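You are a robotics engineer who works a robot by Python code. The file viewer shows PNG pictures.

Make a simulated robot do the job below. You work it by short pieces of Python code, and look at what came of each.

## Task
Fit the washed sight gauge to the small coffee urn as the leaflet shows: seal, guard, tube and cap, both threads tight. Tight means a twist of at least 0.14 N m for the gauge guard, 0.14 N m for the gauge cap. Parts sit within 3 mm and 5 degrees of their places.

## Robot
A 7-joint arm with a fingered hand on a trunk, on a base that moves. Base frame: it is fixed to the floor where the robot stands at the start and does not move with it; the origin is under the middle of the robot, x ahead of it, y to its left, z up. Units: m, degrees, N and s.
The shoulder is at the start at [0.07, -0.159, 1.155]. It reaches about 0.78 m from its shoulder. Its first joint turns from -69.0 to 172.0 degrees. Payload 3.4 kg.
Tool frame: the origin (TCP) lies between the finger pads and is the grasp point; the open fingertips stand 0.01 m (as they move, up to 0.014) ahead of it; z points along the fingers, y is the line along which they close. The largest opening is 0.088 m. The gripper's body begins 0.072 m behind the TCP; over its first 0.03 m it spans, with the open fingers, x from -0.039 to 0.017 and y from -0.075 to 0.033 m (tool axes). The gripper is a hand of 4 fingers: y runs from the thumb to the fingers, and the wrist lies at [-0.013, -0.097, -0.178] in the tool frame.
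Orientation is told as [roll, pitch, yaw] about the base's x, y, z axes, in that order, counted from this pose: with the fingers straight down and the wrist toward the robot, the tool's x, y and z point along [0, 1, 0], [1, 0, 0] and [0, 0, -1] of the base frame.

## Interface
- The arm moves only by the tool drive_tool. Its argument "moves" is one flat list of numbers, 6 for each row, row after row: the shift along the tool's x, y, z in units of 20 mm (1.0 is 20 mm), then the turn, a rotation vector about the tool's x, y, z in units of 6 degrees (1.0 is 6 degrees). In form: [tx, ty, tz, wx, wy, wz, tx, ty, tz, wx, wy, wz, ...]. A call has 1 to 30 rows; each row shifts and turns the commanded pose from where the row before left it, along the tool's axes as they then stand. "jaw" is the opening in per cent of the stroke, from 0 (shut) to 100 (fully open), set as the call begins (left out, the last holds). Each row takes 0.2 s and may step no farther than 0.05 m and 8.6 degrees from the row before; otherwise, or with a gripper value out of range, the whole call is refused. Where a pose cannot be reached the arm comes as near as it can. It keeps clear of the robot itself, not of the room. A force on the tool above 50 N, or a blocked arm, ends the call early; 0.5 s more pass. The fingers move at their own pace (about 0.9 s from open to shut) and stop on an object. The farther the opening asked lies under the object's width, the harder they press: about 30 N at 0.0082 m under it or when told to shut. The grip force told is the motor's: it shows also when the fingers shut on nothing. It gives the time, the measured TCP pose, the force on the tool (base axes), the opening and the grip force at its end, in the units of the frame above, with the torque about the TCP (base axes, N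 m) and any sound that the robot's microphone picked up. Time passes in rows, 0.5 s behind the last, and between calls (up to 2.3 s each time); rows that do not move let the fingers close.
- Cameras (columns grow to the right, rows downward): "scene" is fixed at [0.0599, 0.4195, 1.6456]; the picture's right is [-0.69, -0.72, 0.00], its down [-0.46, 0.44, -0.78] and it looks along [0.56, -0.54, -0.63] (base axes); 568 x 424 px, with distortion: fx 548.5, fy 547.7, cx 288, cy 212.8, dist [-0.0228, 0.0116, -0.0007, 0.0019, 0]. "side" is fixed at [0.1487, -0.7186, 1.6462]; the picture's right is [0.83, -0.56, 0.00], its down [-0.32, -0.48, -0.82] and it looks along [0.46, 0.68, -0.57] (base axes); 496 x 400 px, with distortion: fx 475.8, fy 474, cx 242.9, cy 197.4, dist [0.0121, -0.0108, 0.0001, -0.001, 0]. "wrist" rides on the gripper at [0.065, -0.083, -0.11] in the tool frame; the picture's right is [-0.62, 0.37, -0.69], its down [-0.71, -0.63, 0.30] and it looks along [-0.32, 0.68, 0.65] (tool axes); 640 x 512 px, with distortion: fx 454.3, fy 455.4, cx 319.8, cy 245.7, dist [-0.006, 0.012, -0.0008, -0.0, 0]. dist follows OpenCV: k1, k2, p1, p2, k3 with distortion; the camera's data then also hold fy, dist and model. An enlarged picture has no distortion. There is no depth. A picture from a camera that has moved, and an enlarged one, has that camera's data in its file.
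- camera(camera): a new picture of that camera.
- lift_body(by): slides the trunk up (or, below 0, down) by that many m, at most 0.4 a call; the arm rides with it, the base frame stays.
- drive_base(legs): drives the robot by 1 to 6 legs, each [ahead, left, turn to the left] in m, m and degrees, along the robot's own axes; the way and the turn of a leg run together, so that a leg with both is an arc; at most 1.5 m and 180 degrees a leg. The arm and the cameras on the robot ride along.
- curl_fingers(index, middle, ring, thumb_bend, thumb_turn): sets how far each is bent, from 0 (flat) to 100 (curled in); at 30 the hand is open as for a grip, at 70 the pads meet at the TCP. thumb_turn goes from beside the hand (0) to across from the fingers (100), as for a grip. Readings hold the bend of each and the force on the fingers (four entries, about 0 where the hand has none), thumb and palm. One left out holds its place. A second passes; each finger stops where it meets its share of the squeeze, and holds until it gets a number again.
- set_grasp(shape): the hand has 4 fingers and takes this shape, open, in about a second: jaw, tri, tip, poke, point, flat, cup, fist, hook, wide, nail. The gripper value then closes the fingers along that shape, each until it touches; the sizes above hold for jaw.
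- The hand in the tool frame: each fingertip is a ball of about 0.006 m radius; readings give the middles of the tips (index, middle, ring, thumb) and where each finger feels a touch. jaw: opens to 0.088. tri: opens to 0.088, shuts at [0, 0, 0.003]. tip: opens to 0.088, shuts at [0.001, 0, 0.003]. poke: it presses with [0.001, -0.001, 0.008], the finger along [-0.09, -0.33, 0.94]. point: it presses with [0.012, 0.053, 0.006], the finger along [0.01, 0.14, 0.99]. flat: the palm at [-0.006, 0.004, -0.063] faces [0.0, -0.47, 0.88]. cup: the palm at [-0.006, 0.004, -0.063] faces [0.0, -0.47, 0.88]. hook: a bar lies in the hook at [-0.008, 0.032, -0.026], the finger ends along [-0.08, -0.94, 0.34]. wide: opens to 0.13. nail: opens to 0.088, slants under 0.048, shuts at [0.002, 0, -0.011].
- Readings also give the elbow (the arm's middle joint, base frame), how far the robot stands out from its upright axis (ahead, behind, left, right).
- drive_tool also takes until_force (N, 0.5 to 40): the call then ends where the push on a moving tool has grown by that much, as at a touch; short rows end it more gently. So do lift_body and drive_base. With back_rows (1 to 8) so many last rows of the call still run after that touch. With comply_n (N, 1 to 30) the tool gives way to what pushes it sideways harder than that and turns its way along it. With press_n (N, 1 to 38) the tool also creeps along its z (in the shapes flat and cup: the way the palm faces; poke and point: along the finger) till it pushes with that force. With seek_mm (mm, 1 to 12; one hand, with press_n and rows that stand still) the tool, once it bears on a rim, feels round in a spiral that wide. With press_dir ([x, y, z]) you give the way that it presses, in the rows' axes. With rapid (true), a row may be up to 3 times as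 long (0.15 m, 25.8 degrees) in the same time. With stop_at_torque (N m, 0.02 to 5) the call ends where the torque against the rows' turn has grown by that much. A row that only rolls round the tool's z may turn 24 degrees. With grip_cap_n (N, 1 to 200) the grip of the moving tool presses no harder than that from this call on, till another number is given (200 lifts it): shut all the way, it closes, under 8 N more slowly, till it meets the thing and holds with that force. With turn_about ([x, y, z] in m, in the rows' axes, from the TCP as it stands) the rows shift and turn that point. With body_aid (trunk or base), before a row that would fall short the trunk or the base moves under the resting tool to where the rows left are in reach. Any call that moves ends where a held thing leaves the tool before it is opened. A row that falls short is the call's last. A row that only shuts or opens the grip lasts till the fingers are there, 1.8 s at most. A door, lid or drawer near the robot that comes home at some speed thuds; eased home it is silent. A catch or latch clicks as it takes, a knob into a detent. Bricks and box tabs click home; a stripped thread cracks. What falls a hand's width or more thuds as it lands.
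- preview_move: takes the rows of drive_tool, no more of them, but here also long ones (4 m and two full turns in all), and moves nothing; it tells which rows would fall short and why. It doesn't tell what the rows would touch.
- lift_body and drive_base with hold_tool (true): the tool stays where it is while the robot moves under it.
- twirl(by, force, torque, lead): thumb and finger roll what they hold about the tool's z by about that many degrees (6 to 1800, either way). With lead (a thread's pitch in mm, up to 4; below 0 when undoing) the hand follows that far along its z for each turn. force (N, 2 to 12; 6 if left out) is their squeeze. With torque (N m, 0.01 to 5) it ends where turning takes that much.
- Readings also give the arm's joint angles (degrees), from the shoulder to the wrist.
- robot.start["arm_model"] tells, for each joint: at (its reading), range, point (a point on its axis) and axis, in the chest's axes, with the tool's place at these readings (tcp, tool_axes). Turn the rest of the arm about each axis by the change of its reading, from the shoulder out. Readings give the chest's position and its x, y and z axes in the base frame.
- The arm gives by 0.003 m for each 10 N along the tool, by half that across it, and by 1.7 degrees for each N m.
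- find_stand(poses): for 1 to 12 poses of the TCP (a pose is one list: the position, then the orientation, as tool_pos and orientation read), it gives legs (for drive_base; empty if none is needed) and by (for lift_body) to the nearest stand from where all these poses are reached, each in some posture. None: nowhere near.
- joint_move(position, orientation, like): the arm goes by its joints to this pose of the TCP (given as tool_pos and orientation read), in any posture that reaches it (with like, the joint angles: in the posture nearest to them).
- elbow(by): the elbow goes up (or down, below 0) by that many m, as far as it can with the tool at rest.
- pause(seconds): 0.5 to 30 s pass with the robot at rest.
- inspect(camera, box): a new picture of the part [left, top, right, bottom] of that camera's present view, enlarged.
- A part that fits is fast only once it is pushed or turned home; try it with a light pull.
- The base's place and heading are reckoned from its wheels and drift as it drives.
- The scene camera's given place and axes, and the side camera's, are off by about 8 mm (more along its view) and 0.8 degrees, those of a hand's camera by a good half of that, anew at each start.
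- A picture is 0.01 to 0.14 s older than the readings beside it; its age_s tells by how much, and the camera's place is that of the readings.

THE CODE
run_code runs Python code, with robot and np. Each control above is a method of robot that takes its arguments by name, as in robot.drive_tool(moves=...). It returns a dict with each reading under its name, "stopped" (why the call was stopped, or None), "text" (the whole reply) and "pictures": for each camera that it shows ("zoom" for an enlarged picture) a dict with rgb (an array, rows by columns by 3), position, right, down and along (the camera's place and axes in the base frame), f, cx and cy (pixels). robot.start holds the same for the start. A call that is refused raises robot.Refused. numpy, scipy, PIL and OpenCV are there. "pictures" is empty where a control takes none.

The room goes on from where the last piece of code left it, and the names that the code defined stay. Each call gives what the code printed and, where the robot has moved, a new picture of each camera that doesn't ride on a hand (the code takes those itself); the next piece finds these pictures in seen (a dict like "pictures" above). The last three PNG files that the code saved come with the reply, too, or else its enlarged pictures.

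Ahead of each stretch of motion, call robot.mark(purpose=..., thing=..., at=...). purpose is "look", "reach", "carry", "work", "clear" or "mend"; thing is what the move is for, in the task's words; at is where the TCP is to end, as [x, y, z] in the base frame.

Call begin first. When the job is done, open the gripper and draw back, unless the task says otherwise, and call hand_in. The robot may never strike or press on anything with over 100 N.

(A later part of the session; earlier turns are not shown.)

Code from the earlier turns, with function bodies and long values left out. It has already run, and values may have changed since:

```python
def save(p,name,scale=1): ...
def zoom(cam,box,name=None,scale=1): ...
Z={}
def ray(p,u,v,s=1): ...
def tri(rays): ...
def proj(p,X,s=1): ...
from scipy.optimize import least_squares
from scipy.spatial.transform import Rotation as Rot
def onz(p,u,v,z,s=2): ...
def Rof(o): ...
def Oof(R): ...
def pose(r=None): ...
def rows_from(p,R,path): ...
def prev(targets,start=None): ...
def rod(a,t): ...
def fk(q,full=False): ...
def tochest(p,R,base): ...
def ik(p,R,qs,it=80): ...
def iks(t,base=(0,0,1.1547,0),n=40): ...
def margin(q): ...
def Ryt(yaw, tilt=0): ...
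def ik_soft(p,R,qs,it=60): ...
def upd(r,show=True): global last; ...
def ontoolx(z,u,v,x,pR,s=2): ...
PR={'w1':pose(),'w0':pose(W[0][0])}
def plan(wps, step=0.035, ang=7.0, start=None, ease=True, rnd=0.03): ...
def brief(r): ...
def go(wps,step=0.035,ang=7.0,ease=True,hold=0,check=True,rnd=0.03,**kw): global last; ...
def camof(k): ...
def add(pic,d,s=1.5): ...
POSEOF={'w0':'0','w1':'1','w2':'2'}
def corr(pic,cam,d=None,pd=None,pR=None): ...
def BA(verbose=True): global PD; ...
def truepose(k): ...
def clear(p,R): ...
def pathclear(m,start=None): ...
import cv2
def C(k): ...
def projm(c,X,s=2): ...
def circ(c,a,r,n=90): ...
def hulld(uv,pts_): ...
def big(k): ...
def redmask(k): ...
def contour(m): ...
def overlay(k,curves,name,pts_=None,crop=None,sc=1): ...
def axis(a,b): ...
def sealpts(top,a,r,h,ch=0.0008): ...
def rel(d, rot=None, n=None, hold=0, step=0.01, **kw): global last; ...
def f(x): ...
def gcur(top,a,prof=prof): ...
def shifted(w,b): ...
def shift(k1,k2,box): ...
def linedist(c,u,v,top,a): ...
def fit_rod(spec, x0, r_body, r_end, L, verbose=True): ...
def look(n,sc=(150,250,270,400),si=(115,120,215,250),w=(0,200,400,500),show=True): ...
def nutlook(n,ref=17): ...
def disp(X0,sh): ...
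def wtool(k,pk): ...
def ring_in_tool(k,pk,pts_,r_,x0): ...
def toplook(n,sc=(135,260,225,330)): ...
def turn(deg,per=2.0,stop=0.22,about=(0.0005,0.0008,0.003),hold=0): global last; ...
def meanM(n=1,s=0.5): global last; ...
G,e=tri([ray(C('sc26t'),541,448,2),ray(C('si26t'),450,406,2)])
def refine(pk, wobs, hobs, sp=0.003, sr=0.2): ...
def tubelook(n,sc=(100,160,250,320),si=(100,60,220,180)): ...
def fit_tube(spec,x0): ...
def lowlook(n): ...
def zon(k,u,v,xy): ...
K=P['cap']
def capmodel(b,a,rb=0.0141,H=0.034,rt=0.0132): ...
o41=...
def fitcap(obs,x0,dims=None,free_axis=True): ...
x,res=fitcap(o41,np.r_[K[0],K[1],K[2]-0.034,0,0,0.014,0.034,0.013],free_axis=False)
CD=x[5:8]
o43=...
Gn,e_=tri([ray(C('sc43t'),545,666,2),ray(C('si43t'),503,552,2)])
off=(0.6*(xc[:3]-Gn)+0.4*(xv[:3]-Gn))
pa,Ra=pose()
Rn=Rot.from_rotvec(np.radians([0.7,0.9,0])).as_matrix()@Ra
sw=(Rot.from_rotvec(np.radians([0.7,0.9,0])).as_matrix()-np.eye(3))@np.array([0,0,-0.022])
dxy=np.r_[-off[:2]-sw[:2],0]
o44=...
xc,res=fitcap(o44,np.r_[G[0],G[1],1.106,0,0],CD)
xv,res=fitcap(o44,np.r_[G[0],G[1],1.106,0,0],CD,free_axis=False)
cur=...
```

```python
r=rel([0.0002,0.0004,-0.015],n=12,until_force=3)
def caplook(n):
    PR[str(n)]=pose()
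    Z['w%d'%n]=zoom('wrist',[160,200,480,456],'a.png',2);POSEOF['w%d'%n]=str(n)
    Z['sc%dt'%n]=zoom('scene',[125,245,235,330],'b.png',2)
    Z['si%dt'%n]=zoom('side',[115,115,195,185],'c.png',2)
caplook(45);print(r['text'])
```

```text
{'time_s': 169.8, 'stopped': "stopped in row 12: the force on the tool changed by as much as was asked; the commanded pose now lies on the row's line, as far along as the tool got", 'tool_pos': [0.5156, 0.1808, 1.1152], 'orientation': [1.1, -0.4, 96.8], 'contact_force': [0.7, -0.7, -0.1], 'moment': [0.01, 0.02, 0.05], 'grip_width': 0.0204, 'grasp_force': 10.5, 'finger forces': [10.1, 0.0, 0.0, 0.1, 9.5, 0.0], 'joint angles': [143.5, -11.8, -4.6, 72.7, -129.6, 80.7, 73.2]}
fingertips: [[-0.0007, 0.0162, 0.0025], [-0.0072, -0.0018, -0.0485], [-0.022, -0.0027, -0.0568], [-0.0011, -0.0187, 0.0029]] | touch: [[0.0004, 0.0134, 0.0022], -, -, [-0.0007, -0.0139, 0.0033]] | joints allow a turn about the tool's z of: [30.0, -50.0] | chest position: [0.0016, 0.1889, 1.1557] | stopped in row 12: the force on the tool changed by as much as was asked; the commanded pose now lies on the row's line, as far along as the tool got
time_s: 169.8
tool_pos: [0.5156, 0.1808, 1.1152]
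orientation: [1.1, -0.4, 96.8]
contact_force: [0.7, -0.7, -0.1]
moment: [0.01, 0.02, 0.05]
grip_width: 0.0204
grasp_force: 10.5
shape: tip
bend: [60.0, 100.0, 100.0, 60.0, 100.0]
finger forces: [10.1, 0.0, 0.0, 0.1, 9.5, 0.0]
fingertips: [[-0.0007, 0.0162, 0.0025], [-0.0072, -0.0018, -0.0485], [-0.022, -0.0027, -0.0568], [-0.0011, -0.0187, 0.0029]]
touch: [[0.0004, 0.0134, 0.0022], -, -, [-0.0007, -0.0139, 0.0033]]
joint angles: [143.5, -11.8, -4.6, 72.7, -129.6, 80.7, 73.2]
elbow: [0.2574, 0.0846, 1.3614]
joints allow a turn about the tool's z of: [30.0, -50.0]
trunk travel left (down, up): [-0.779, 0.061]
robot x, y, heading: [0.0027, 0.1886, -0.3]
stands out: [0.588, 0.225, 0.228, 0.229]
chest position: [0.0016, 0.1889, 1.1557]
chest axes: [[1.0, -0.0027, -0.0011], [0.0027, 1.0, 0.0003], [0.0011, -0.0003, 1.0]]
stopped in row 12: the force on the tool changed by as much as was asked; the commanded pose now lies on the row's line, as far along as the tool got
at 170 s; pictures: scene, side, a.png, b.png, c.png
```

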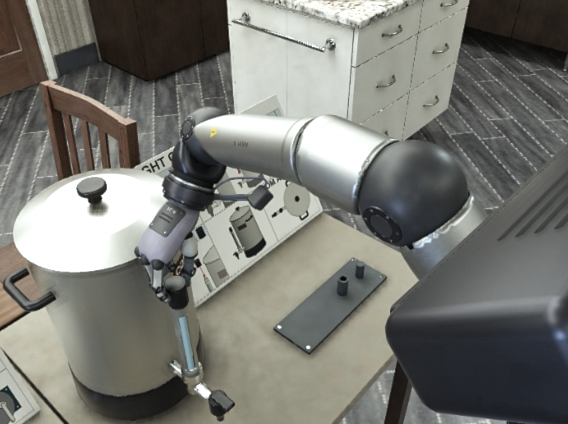

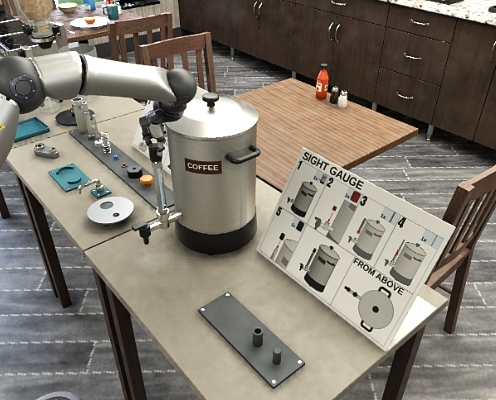

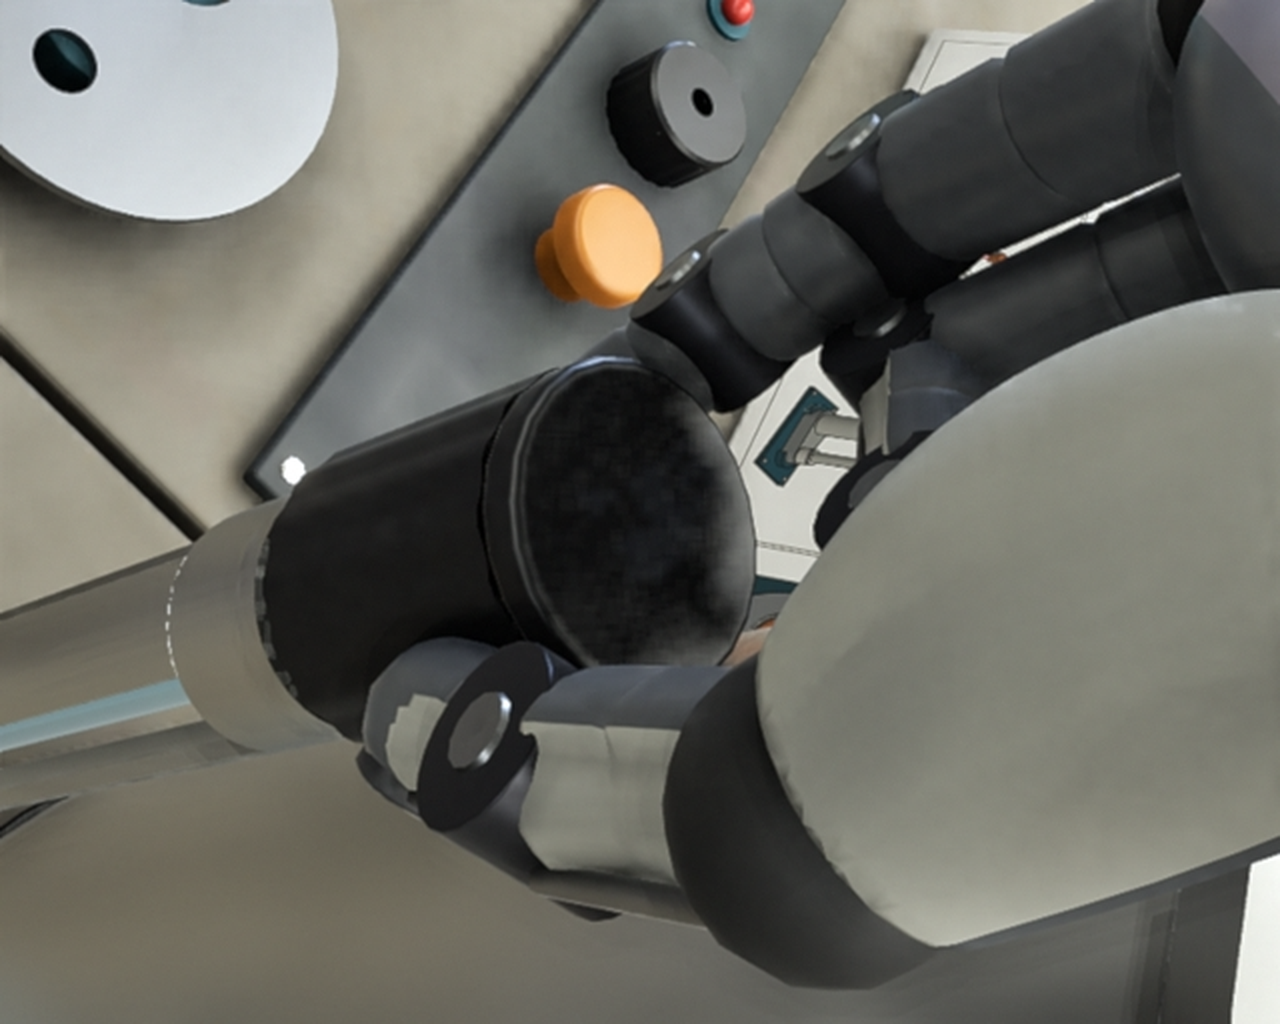

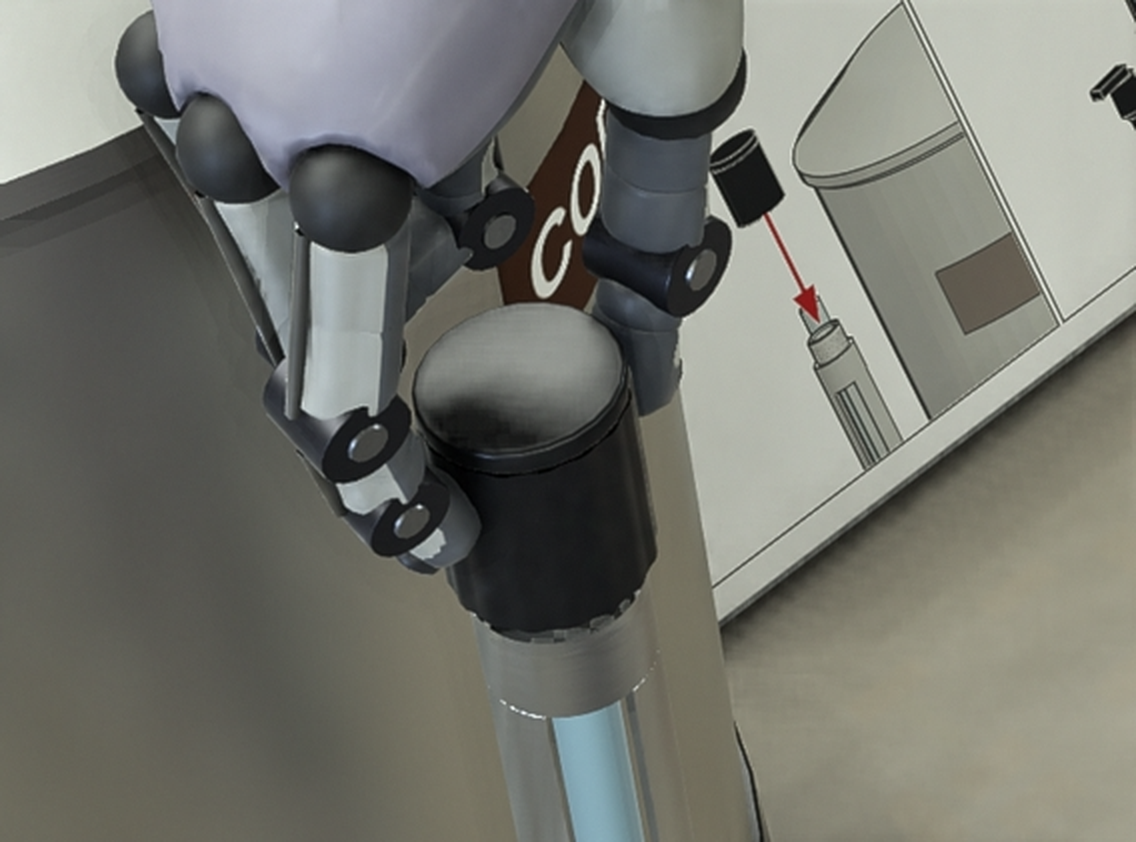

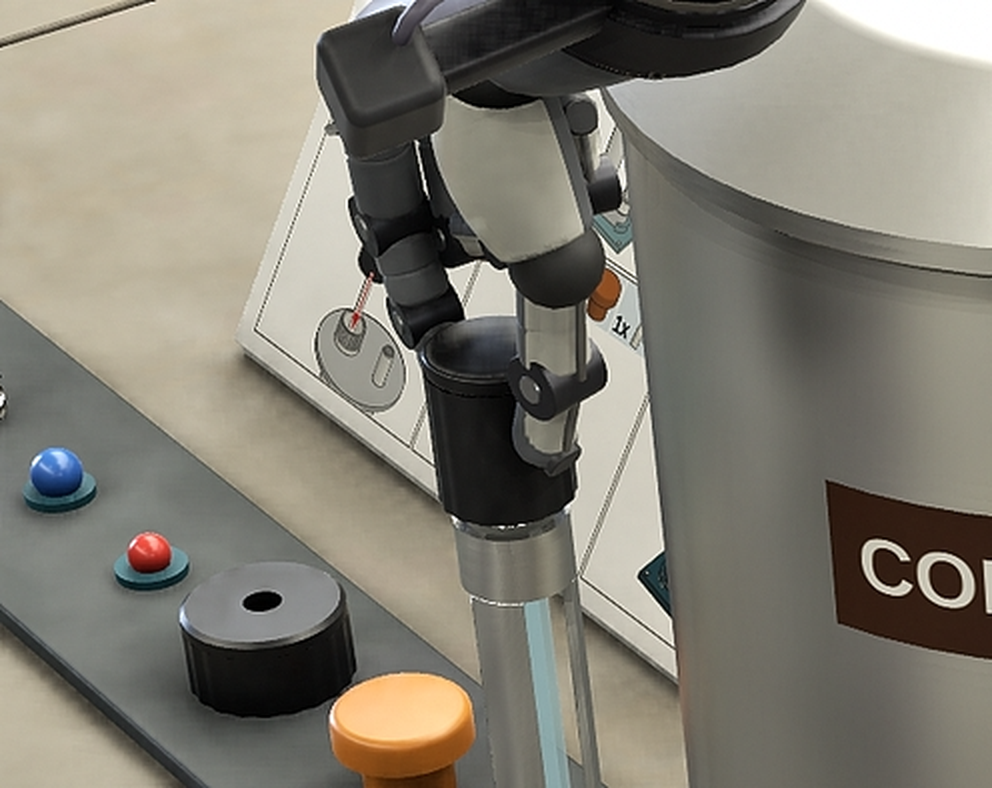

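```python
o45={'sc45t':[(535,303),(465,324),(592,317),(622,345),(413,392),(449,580),(465,607),(530,632),(590,620),(637,590),(657,555),(650,490)],
     'si45t':[(495,317),(450,326),(420,352),(423,385),(432,450),(440,505),(460,520),(495,526),(530,521),(560,510),(578,490)]}
xc,res=fitcap(o45,np.r_[G[0],G[1],1.093,0,0],CD);print((xc[:3]-Gn)*1000,np.degrees(xc[3:5]),res)
xv,res=fitcap(o45,np.r_[G[0],G[1],1.093,0,0],CD,free_axis=False);print((xv[:3]-Gn)*1000,res)
print(shift('sc44t','sc45t',(780,500,860,700)) if False else '')
print(np.abs(big('sc44t')[650:842,480:680].astype(int)-big('sc45t')[650:842,480:680]).mean())
```

```text
[ 0.2841 -0.2774 -6.5888] [-0.8666  0.3649] [ 1.8 -0.5  0.3  0.8  1.3 -1.4 -0.3 -0.1 -1.9 -0.8 -0.9 -2.8 -1.9 -0.8  1.7  0.3  1.   2.6  1.9  1.4  0.1  0.7 -0.6 -0.3  0.1]
[ 0.0474 -0.1702 -6.591 ] [ 1.5 -0.9 -0.2  0.6  0.8 -1.6 -0.8 -0.4 -2.3 -1.3 -1.5 -2.8 -1.9 -0.9  2.9  1.2  0.7  1.7  1.9  1.5  0.1  0.7  0.1 -0.   0. ]
3.094826388888889
at 170 s; pictures: none, as the robot has not moved
```

```python
robot.mark(purpose='work',thing='gauge cap',at=[0.5156,0.1812,1.112])
r=robot.twirl(by=360,force=8,torque=0.2,lead=1.8);last=r;print(r['text'])
caplook(46)
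print('cap top shift',shift('sc45t','sc46t',(470,295,600,340)),'guard',shift('sc45t','sc46t',(480,680,680,800)))
```

```text
time_s: 190.3
tool_pos: [0.5158, 0.1824, 1.1131]
orientation: [1.1, -0.4, 96.8]
contact_force: [-0.4, -0.6, 0.2]
moment: [0.03, 0.01, 0.01]
grip_width: 0.0256
grasp_force: 0.1
shape: tip
bend: [57.0, 96.0, 98.0, 61.0, 100.0]
finger forces: [0.0, 0.0, 0.0, 0.0, 0.0, 0.1]
fingertips: [[0.0065, 0.0199, 0.0044], [-0.0072, -0.0017, -0.043], [-0.0217, -0.0039, -0.0515], [-0.0072, -0.0213, 0.0032]]
joint angles: [143.5, -11.9, -4.6, 73.0, -129.5, 80.5, 73.0]
elbow: [0.2574, 0.0846, 1.3614]
trunk travel left (down, up): [-0.779, 0.061]
robot x, y, heading: [0.0026, 0.1886, -0.3]
stands out: [0.587, 0.225, 0.228, 0.229]
chest position: [0.0013, 0.1886, 1.1557]
chest axes: [[1.0, -0.0027, -0.0008], [0.0027, 1.0, 0.0006], [0.0008, -0.0006, 1.0]]
fingers rolled: 360.0
strokes: 10
cap top shift (3.28, 10.55, 0.818) guard (-0.89, -0.06, 0.986)
at 190 s; pictures: scene, side, a.png, b.png, c.png
```

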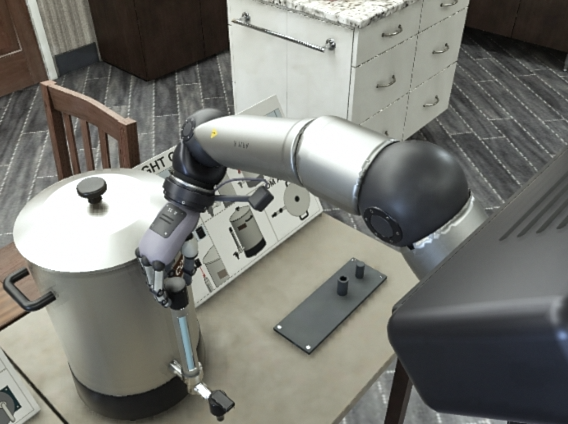

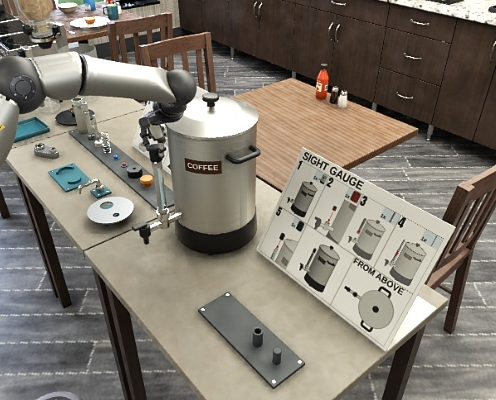

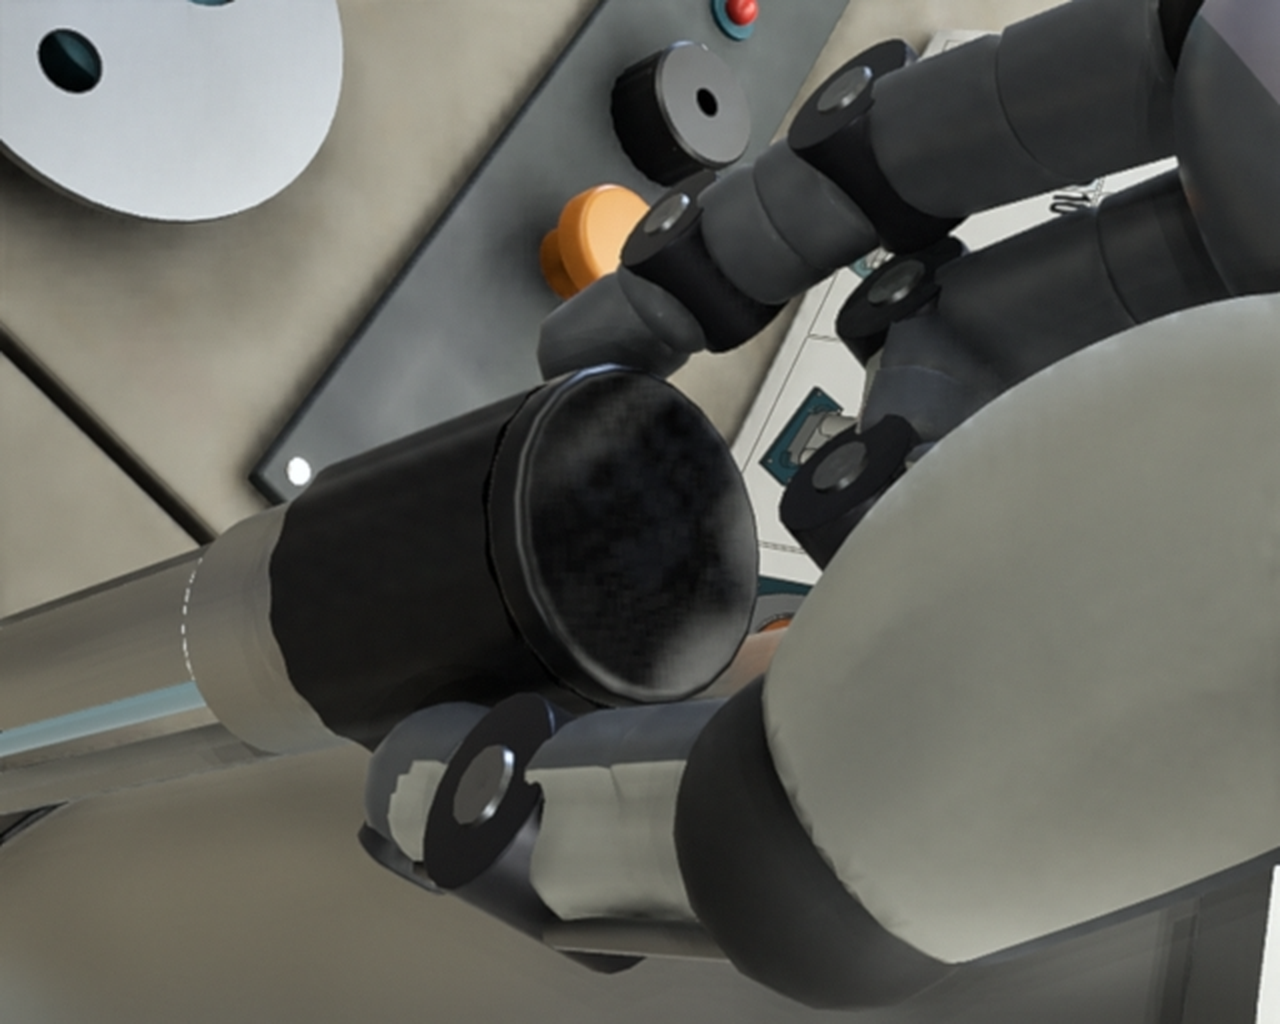

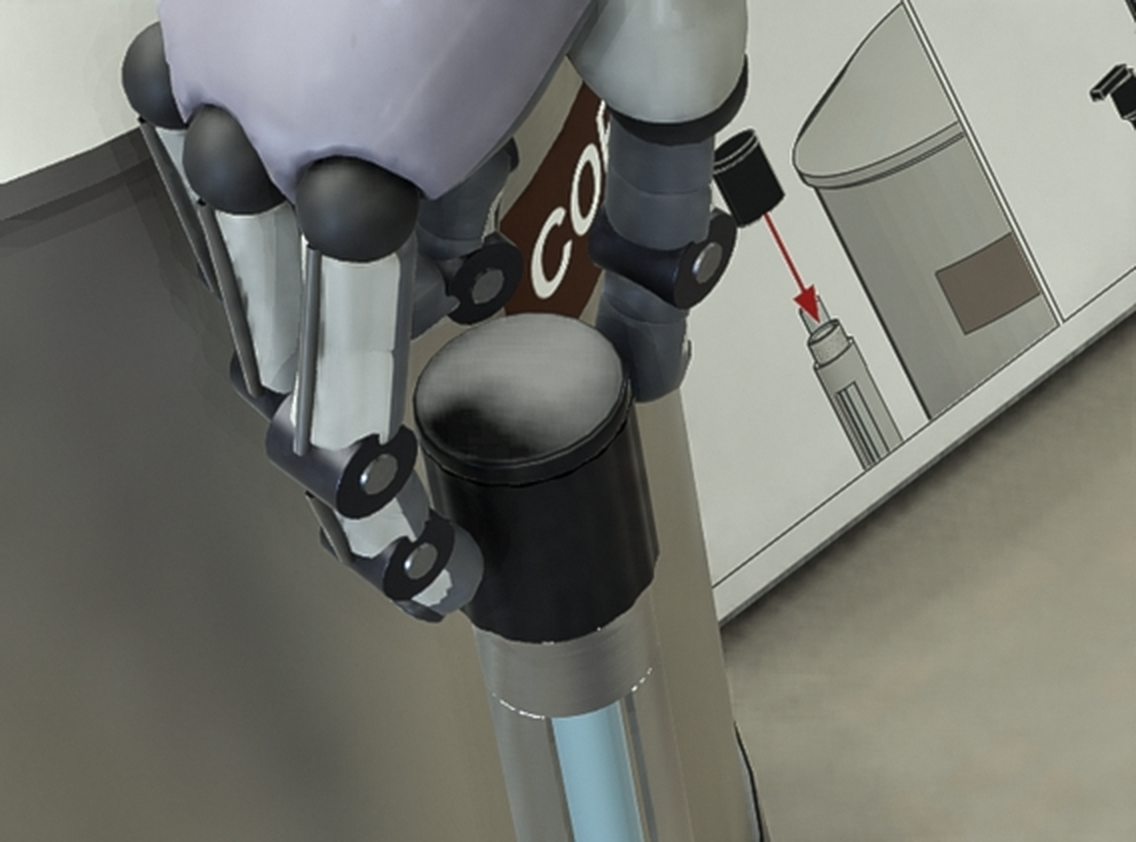

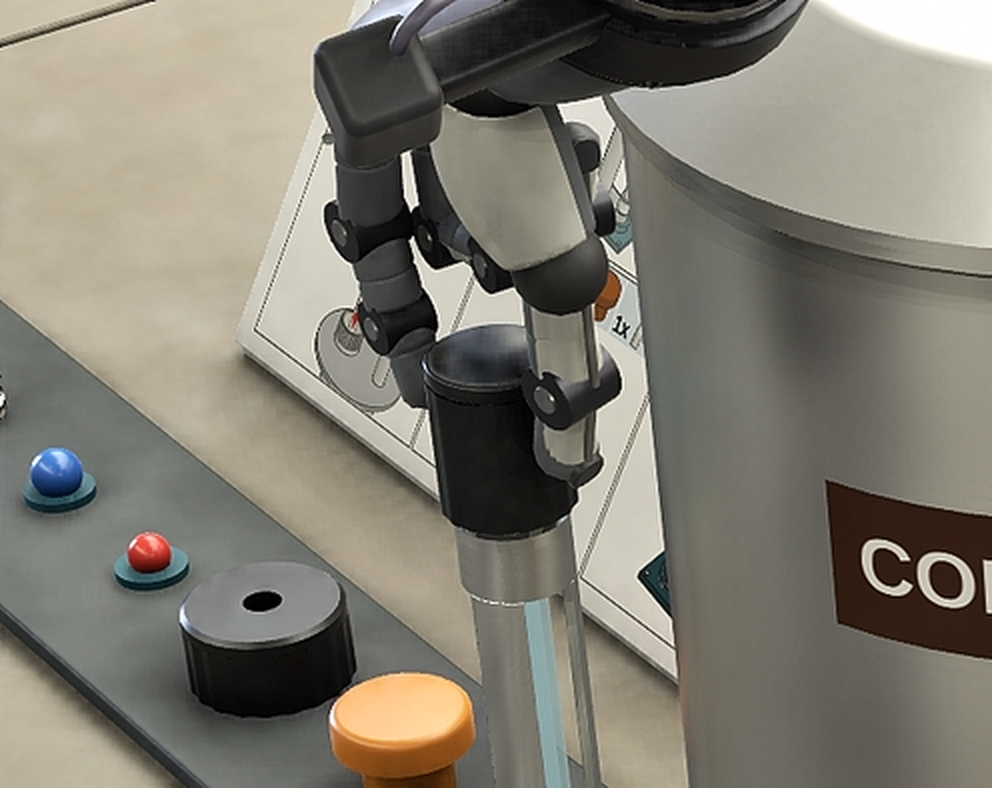

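```python
r=robot.twirl(by=360,force=8,torque=0.2,lead=2.0);last=r;print(r['text'])
caplook(47)
print('cap top shift',shift('sc46t','sc47t',(470,305,600,350)),'guard',shift('sc46t','sc47t',(480,680,680,800)))
print('px per mm',proj(C('sc46t'),[G[0],G[1],1.122],2)[0]-proj(C('sc46t'),[G[0],G[1],1.123],2)[0])
```

```text
time_s: 213.1
tool_pos: [0.5162, 0.1811, 1.1128]
orientation: [1.1, -0.4, 96.8]
contact_force: [0.2, -0.3, 0.1]
mean force: [0.13, -1.3, -0.15]
moment: [0.02, -0.02, 0.0]
grip_width: 0.0225
grasp_force: 0.1
shape: tip
bend: [57.0, 95.0, 98.0, 65.0, 100.0]
finger forces: [0.0, 0.1, 0.0, 0.0, 0.0, 0.0]
fingertips: [[0.0063, 0.0198, 0.004], [-0.0072, -0.0017, -0.043], [-0.0208, -0.0055, -0.0494], [-0.0081, -0.0186, 0.0033]]
joint angles: [143.4, -11.9, -4.6, 73.1, -129.5, 80.2, 72.8]
elbow: [0.2574, 0.0846, 1.3614]
trunk travel left (down, up): [-0.779, 0.061]
robot x, y, heading: [0.0026, 0.1886, -0.3]
stands out: [0.587, 0.225, 0.228, 0.229]
chest position: [0.0012, 0.1886, 1.1557]
chest axes: [[1.0, -0.0027, -0.0007], [0.0027, 1.0, 0.0006], [0.0007, -0.0006, 1.0]]
fingers rolled: 365.0
strokes: 10
cap top shift (-7.16, 10.71, 0.841) guard (-0.14, 0.12, 0.994)
px per mm [1.0072 5.3001]
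at 213 s; pictures: scene, side, a.png, b.png, c.png
```

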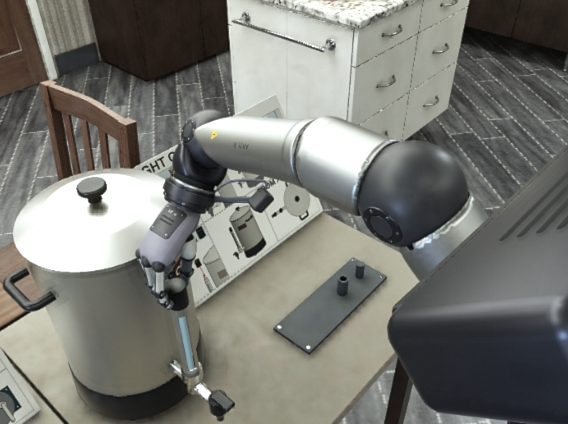

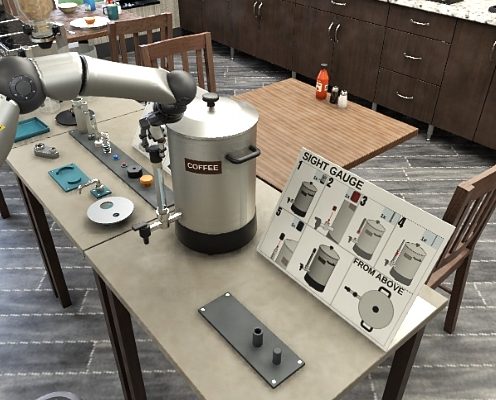

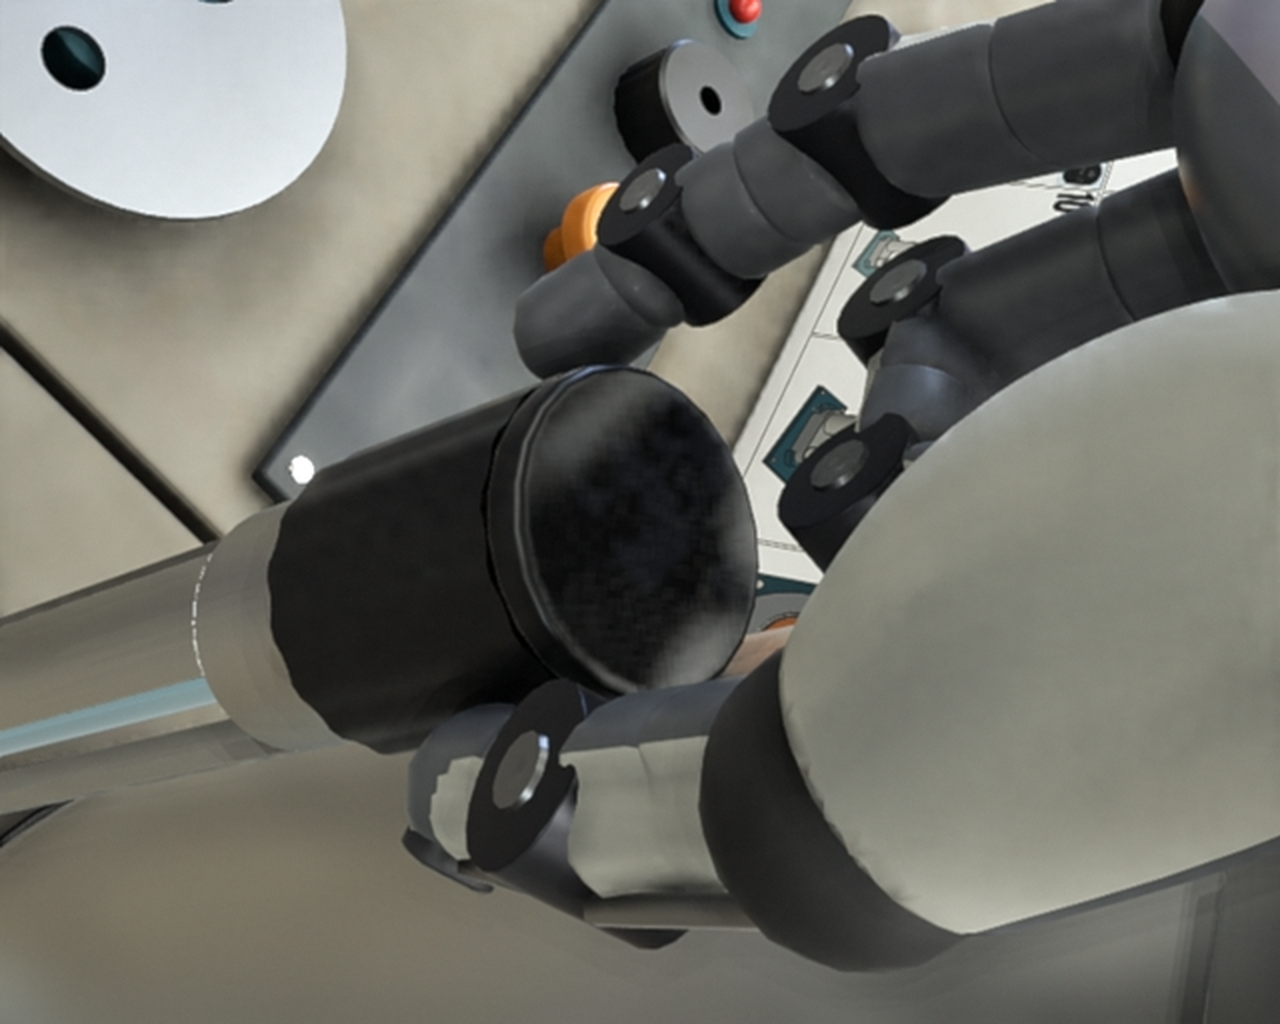

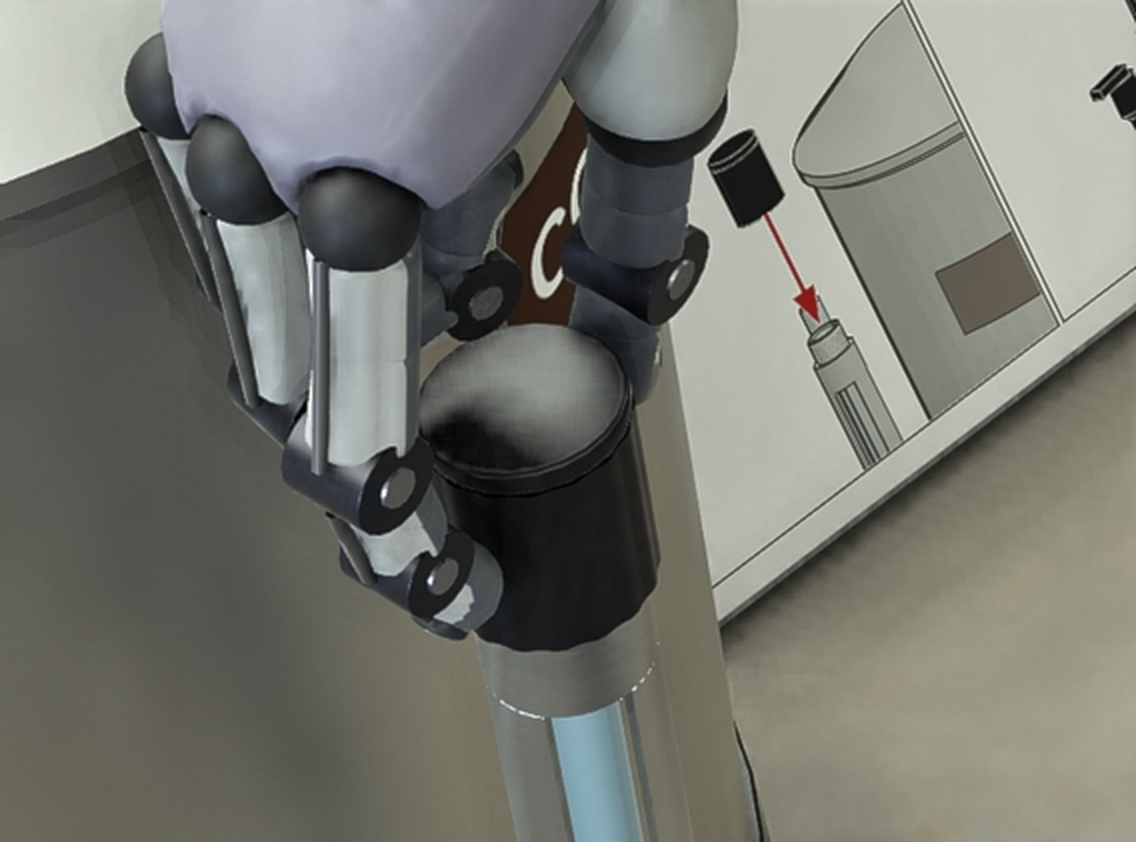

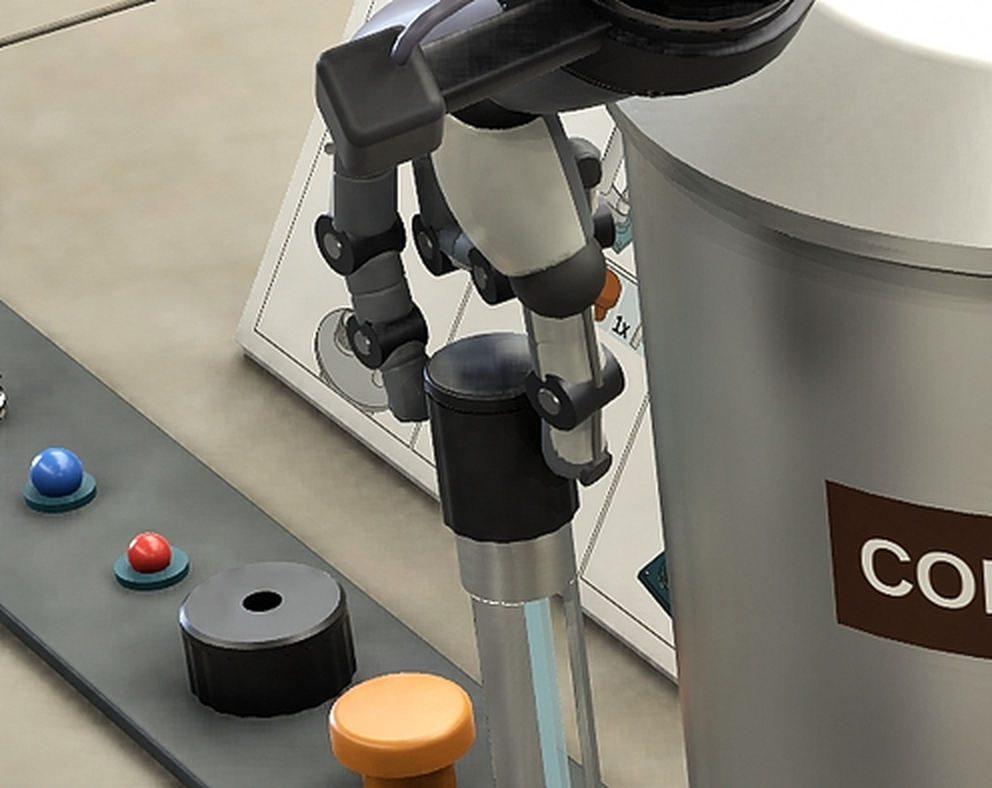

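```python
for k in ['sc45t','sc46t','sc47t']:
    g=cv2.cvtColor(big(k),cv2.COLOR_RGB2GRAY).astype(float)
    col=g[:,525:545].mean(1)
    top=295+np.argmax(np.gradient(col)[295:335])
    rim=440+np.argmin(np.gradient(col)[440:480])
    gro=465+np.argmin(col[465:505])
    bot=615+np.argmax(np.gradient(col)[615:665])
    print(k,top,rim,gro,bot)
for k in ['si45t','si46t','si47t']:
    g=cv2.cvtColor(big(k),cv2.COLOR_RGB2GRAY).astype(float)
    col=g[:,485:505].mean(1)
    print(k,510+np.argmax(np.gradient(col)[510:550]))
Z['sc47z']=zoom('scene',[155,285,205,322],'b.png',2);Z['si47z']=zoom('side',[138,148,178,180],'c.png',2)
```

```text
sc45t 303 454 472 643
sc46t 313 464 483 643
sc47t 323 476 494 651
si45t 525
si46t 540
si47t 542
at 213 s; pictures: b.png, c.png
```

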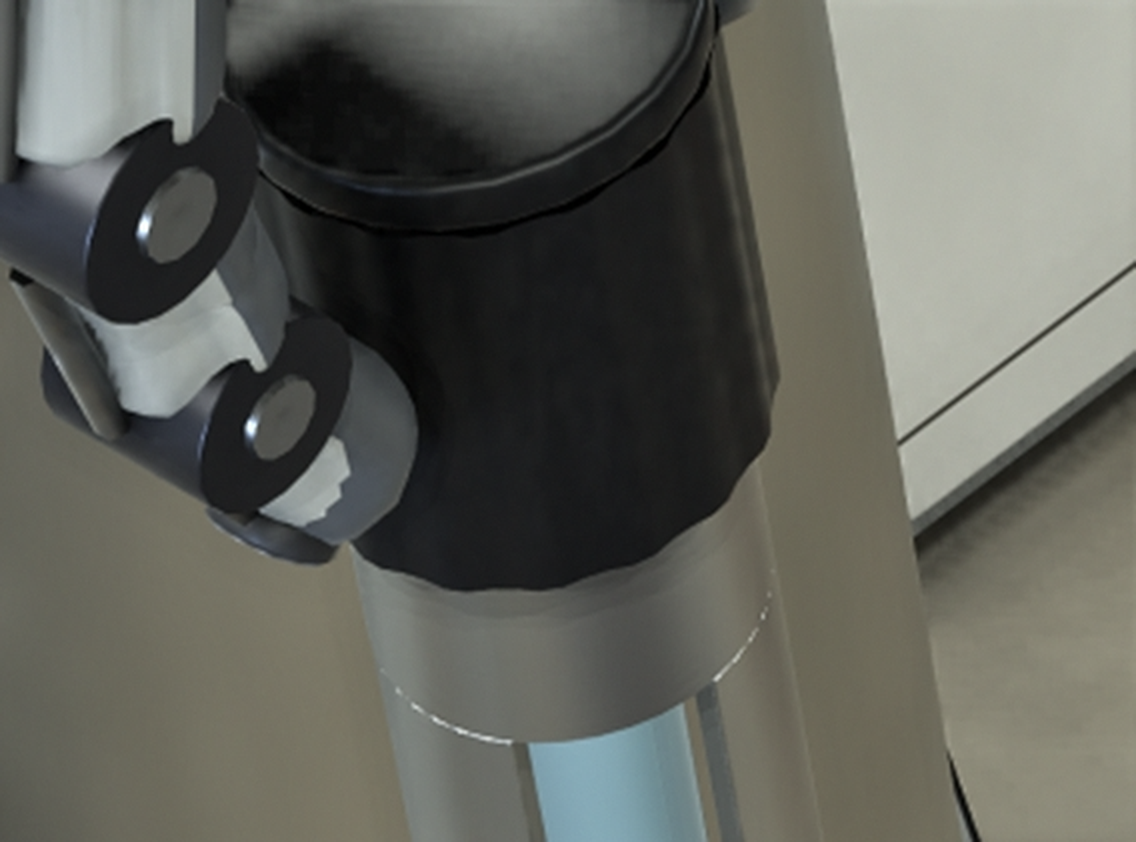

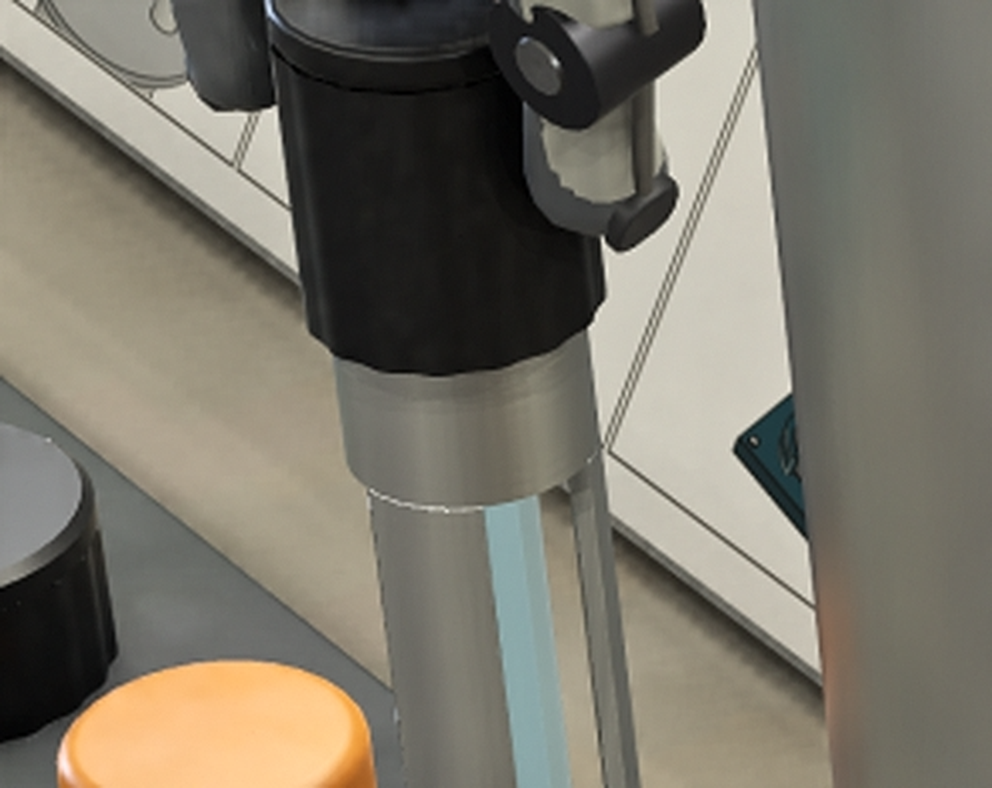

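```python
print(robot.preview_move(moves=[0]*6)['text'])
r=robot.drive_tool(moves=[0]*6,jaw=36);last=r;brief(r)
r=robot.drive_tool(moves=[0]*6,jaw=0,grip_cap_n=26);last=r;print(r['text'])
```

```text
every row is in reach
fingertips at the last pose, as now bent (base frame): [[0.51, 0.201, 1.109], [0.523, 0.178, 1.153], [0.537, 0.178, 1.16], [0.521, 0.161, 1.109]]
{'time_s': 213.5, 'stopped': None, 'tool_pos': [0.5163, 0.1811, 1.1128], 'orientation': [1.0, -0.5, 96.7], 'contact_force': [0.1, -0.1, -0.4], 'moment': [-0.01, 0.04, 0.0], 'grip_width': 0.0294, 'grasp_force': 0.0, 'finger forces': [0.1, 0.1, 0.0, 0.0, 0.0, 0.0], 'joint angles': [143.4, -11.9, -4.6, 73.1, -129.5, 80.2, 72.8]}
mean force: [-0.42, -0.45, -0.19] | fingertips: [[0.0005, 0.0209, 0.0047], [-0.0072, -0.0033, -0.0393], [-0.0214, -0.0058, -0.0468], [-0.0014, -0.0218, 0.0017]] | joints allow a turn about the tool's z of: [30.0, -50.0] | chest position: [0.0012, 0.1886, 1.1557]
time_s: 214.7
tool_pos: [0.5157, 0.1811, 1.1125]
orientation: [1.1, -0.4, 96.8]
contact_force: [-0.7, -0.4, 0.0]
mean force: [-0.67, 0.11, -0.06]
moment: [0.01, 0.01, -0.05]
grip_width: 0.0192
grasp_force: 12.4
shape: tip
bend: [61.0, 97.0, 98.0, 59.0, 100.0]
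finger forces: [18.6, 0.0, 0.0, 0.1, 18.8, 0.0]
fingertips: [[0.0008, 0.0164, 0.0028], [-0.0073, -0.003, -0.0454], [-0.0207, -0.0062, -0.052], [0.0, -0.017, 0.0018]]
touch: [[0.0011, 0.0126, 0.0031], -, -, [-0.0002, -0.015, 0.002]]
joint angles: [143.4, -11.9, -4.6, 73.3, -129.4, 80.2, 72.8]
elbow: [0.2574, 0.0846, 1.3614]
joints allow a turn about the tool's z of: [30.0, -50.0]
trunk travel left (down, up): [-0.779, 0.061]
robot x, y, heading: [0.0026, 0.1886, -0.3]
stands out: [0.587, 0.225, 0.228, 0.229]
chest position: [0.0009, 0.1886, 1.1557]
chest axes: [[1.0, -0.0027, -0.0005], [0.0027, 1.0, 0.0006], [0.0005, -0.0006, 1.0]]
at 215 s; pictures: scene, side
```

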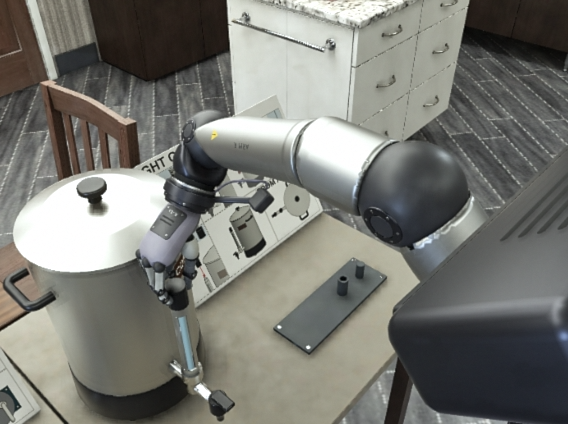

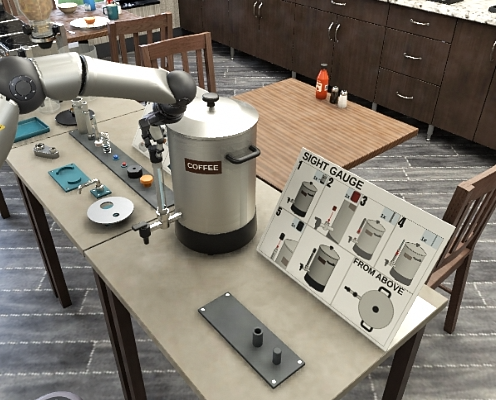

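```python
print(robot.preview_move(moves=[0,0,0,0,0,1/3]*15)['text'])
Z['sc48t']=zoom('scene',[125,245,235,330]);Z['sc48n']=zoom('scene',[150,325,240,400]);Z['si48n']=zoom('side',[125,175,205,240])
r=turn(28,2.0,0.21,about=(0.0005,-0.0007,0.003));print(r['text'])
caplook(49)
```

```text
every row is in reach
fingertips at the last pose, as now bent (base frame): [[0.52, 0.196, 1.11], [0.521, 0.175, 1.157], [0.533, 0.167, 1.163], [0.508, 0.165, 1.111]]
{'time_s': 218.1, 'stopped': None, 'tool_pos': [0.514, 0.1821, 1.1125], 'orientation': [1.2, -0.3, 68.8], 'contact_force': [-3.1, 2.2, 0.0], 'moment': [0.03, 0.05, 0.03], 'grip_width': 0.0174, 'grasp_force': 26.2, 'finger forces': [26.0, 0.0, 0.0, 0.0, 23.9, 0.0], 'joint angles': [153.6, -12.0, -1.7, 89.2, -125.2, 59.5, 89.4]}
fingertips: [[0.0008, 0.0164, 0.0028], [-0.007, -0.0023, -0.0498], [-0.0213, -0.0038, -0.0559], [0.0, -0.017, 0.0018]] | touch: [[-0.0001, 0.013, 0.0035], -, -, [-0.0009, -0.0125, 0.0011]] | joints allow a turn about the tool's z of: [20.0, -80.0] | chest position: [-0.0006, 0.1886, 1.1559]
time_s: 218.1
tool_pos: [0.514, 0.1821, 1.1125]
orientation: [1.2, -0.3, 68.8]
contact_force: [-3.1, 2.2, 0.0]
moment: [0.03, 0.05, 0.03]
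grip_width: 0.0174
grasp_force: 26.2
shape: tip
bend: [61.0, 100.0, 100.0, 60.0, 100.0]
finger forces: [26.0, 0.0, 0.0, 0.0, 23.9, 0.0]
fingertips: [[0.0008, 0.0164, 0.0028], [-0.007, -0.0023, -0.0498], [-0.0213, -0.0038, -0.0559], [0.0, -0.017, 0.0018]]
touch: [[-0.0001, 0.013, 0.0035], -, -, [-0.0009, -0.0125, 0.0011]]
joint angles: [153.6, -12.0, -1.7, 89.2, -125.2, 59.5, 89.4]
elbow: [0.2169, 0.0868, 1.3886]
joints allow a turn about the tool's z of: [20.0, -80.0]
trunk travel left (down, up): [-0.779, 0.061]
robot x, y, heading: [0.0027, 0.1886, -0.3]
stands out: [0.56, 0.225, 0.228, 0.229]
chest position: [-0.0006, 0.1886, 1.1559]
chest axes: [[1.0, -0.0027, -0.0003], [0.0027, 1.0, -0.0001], [0.0003, 0.0001, 1.0]]
at 218 s; pictures: scene, side, a.png, b.png, c.png
```

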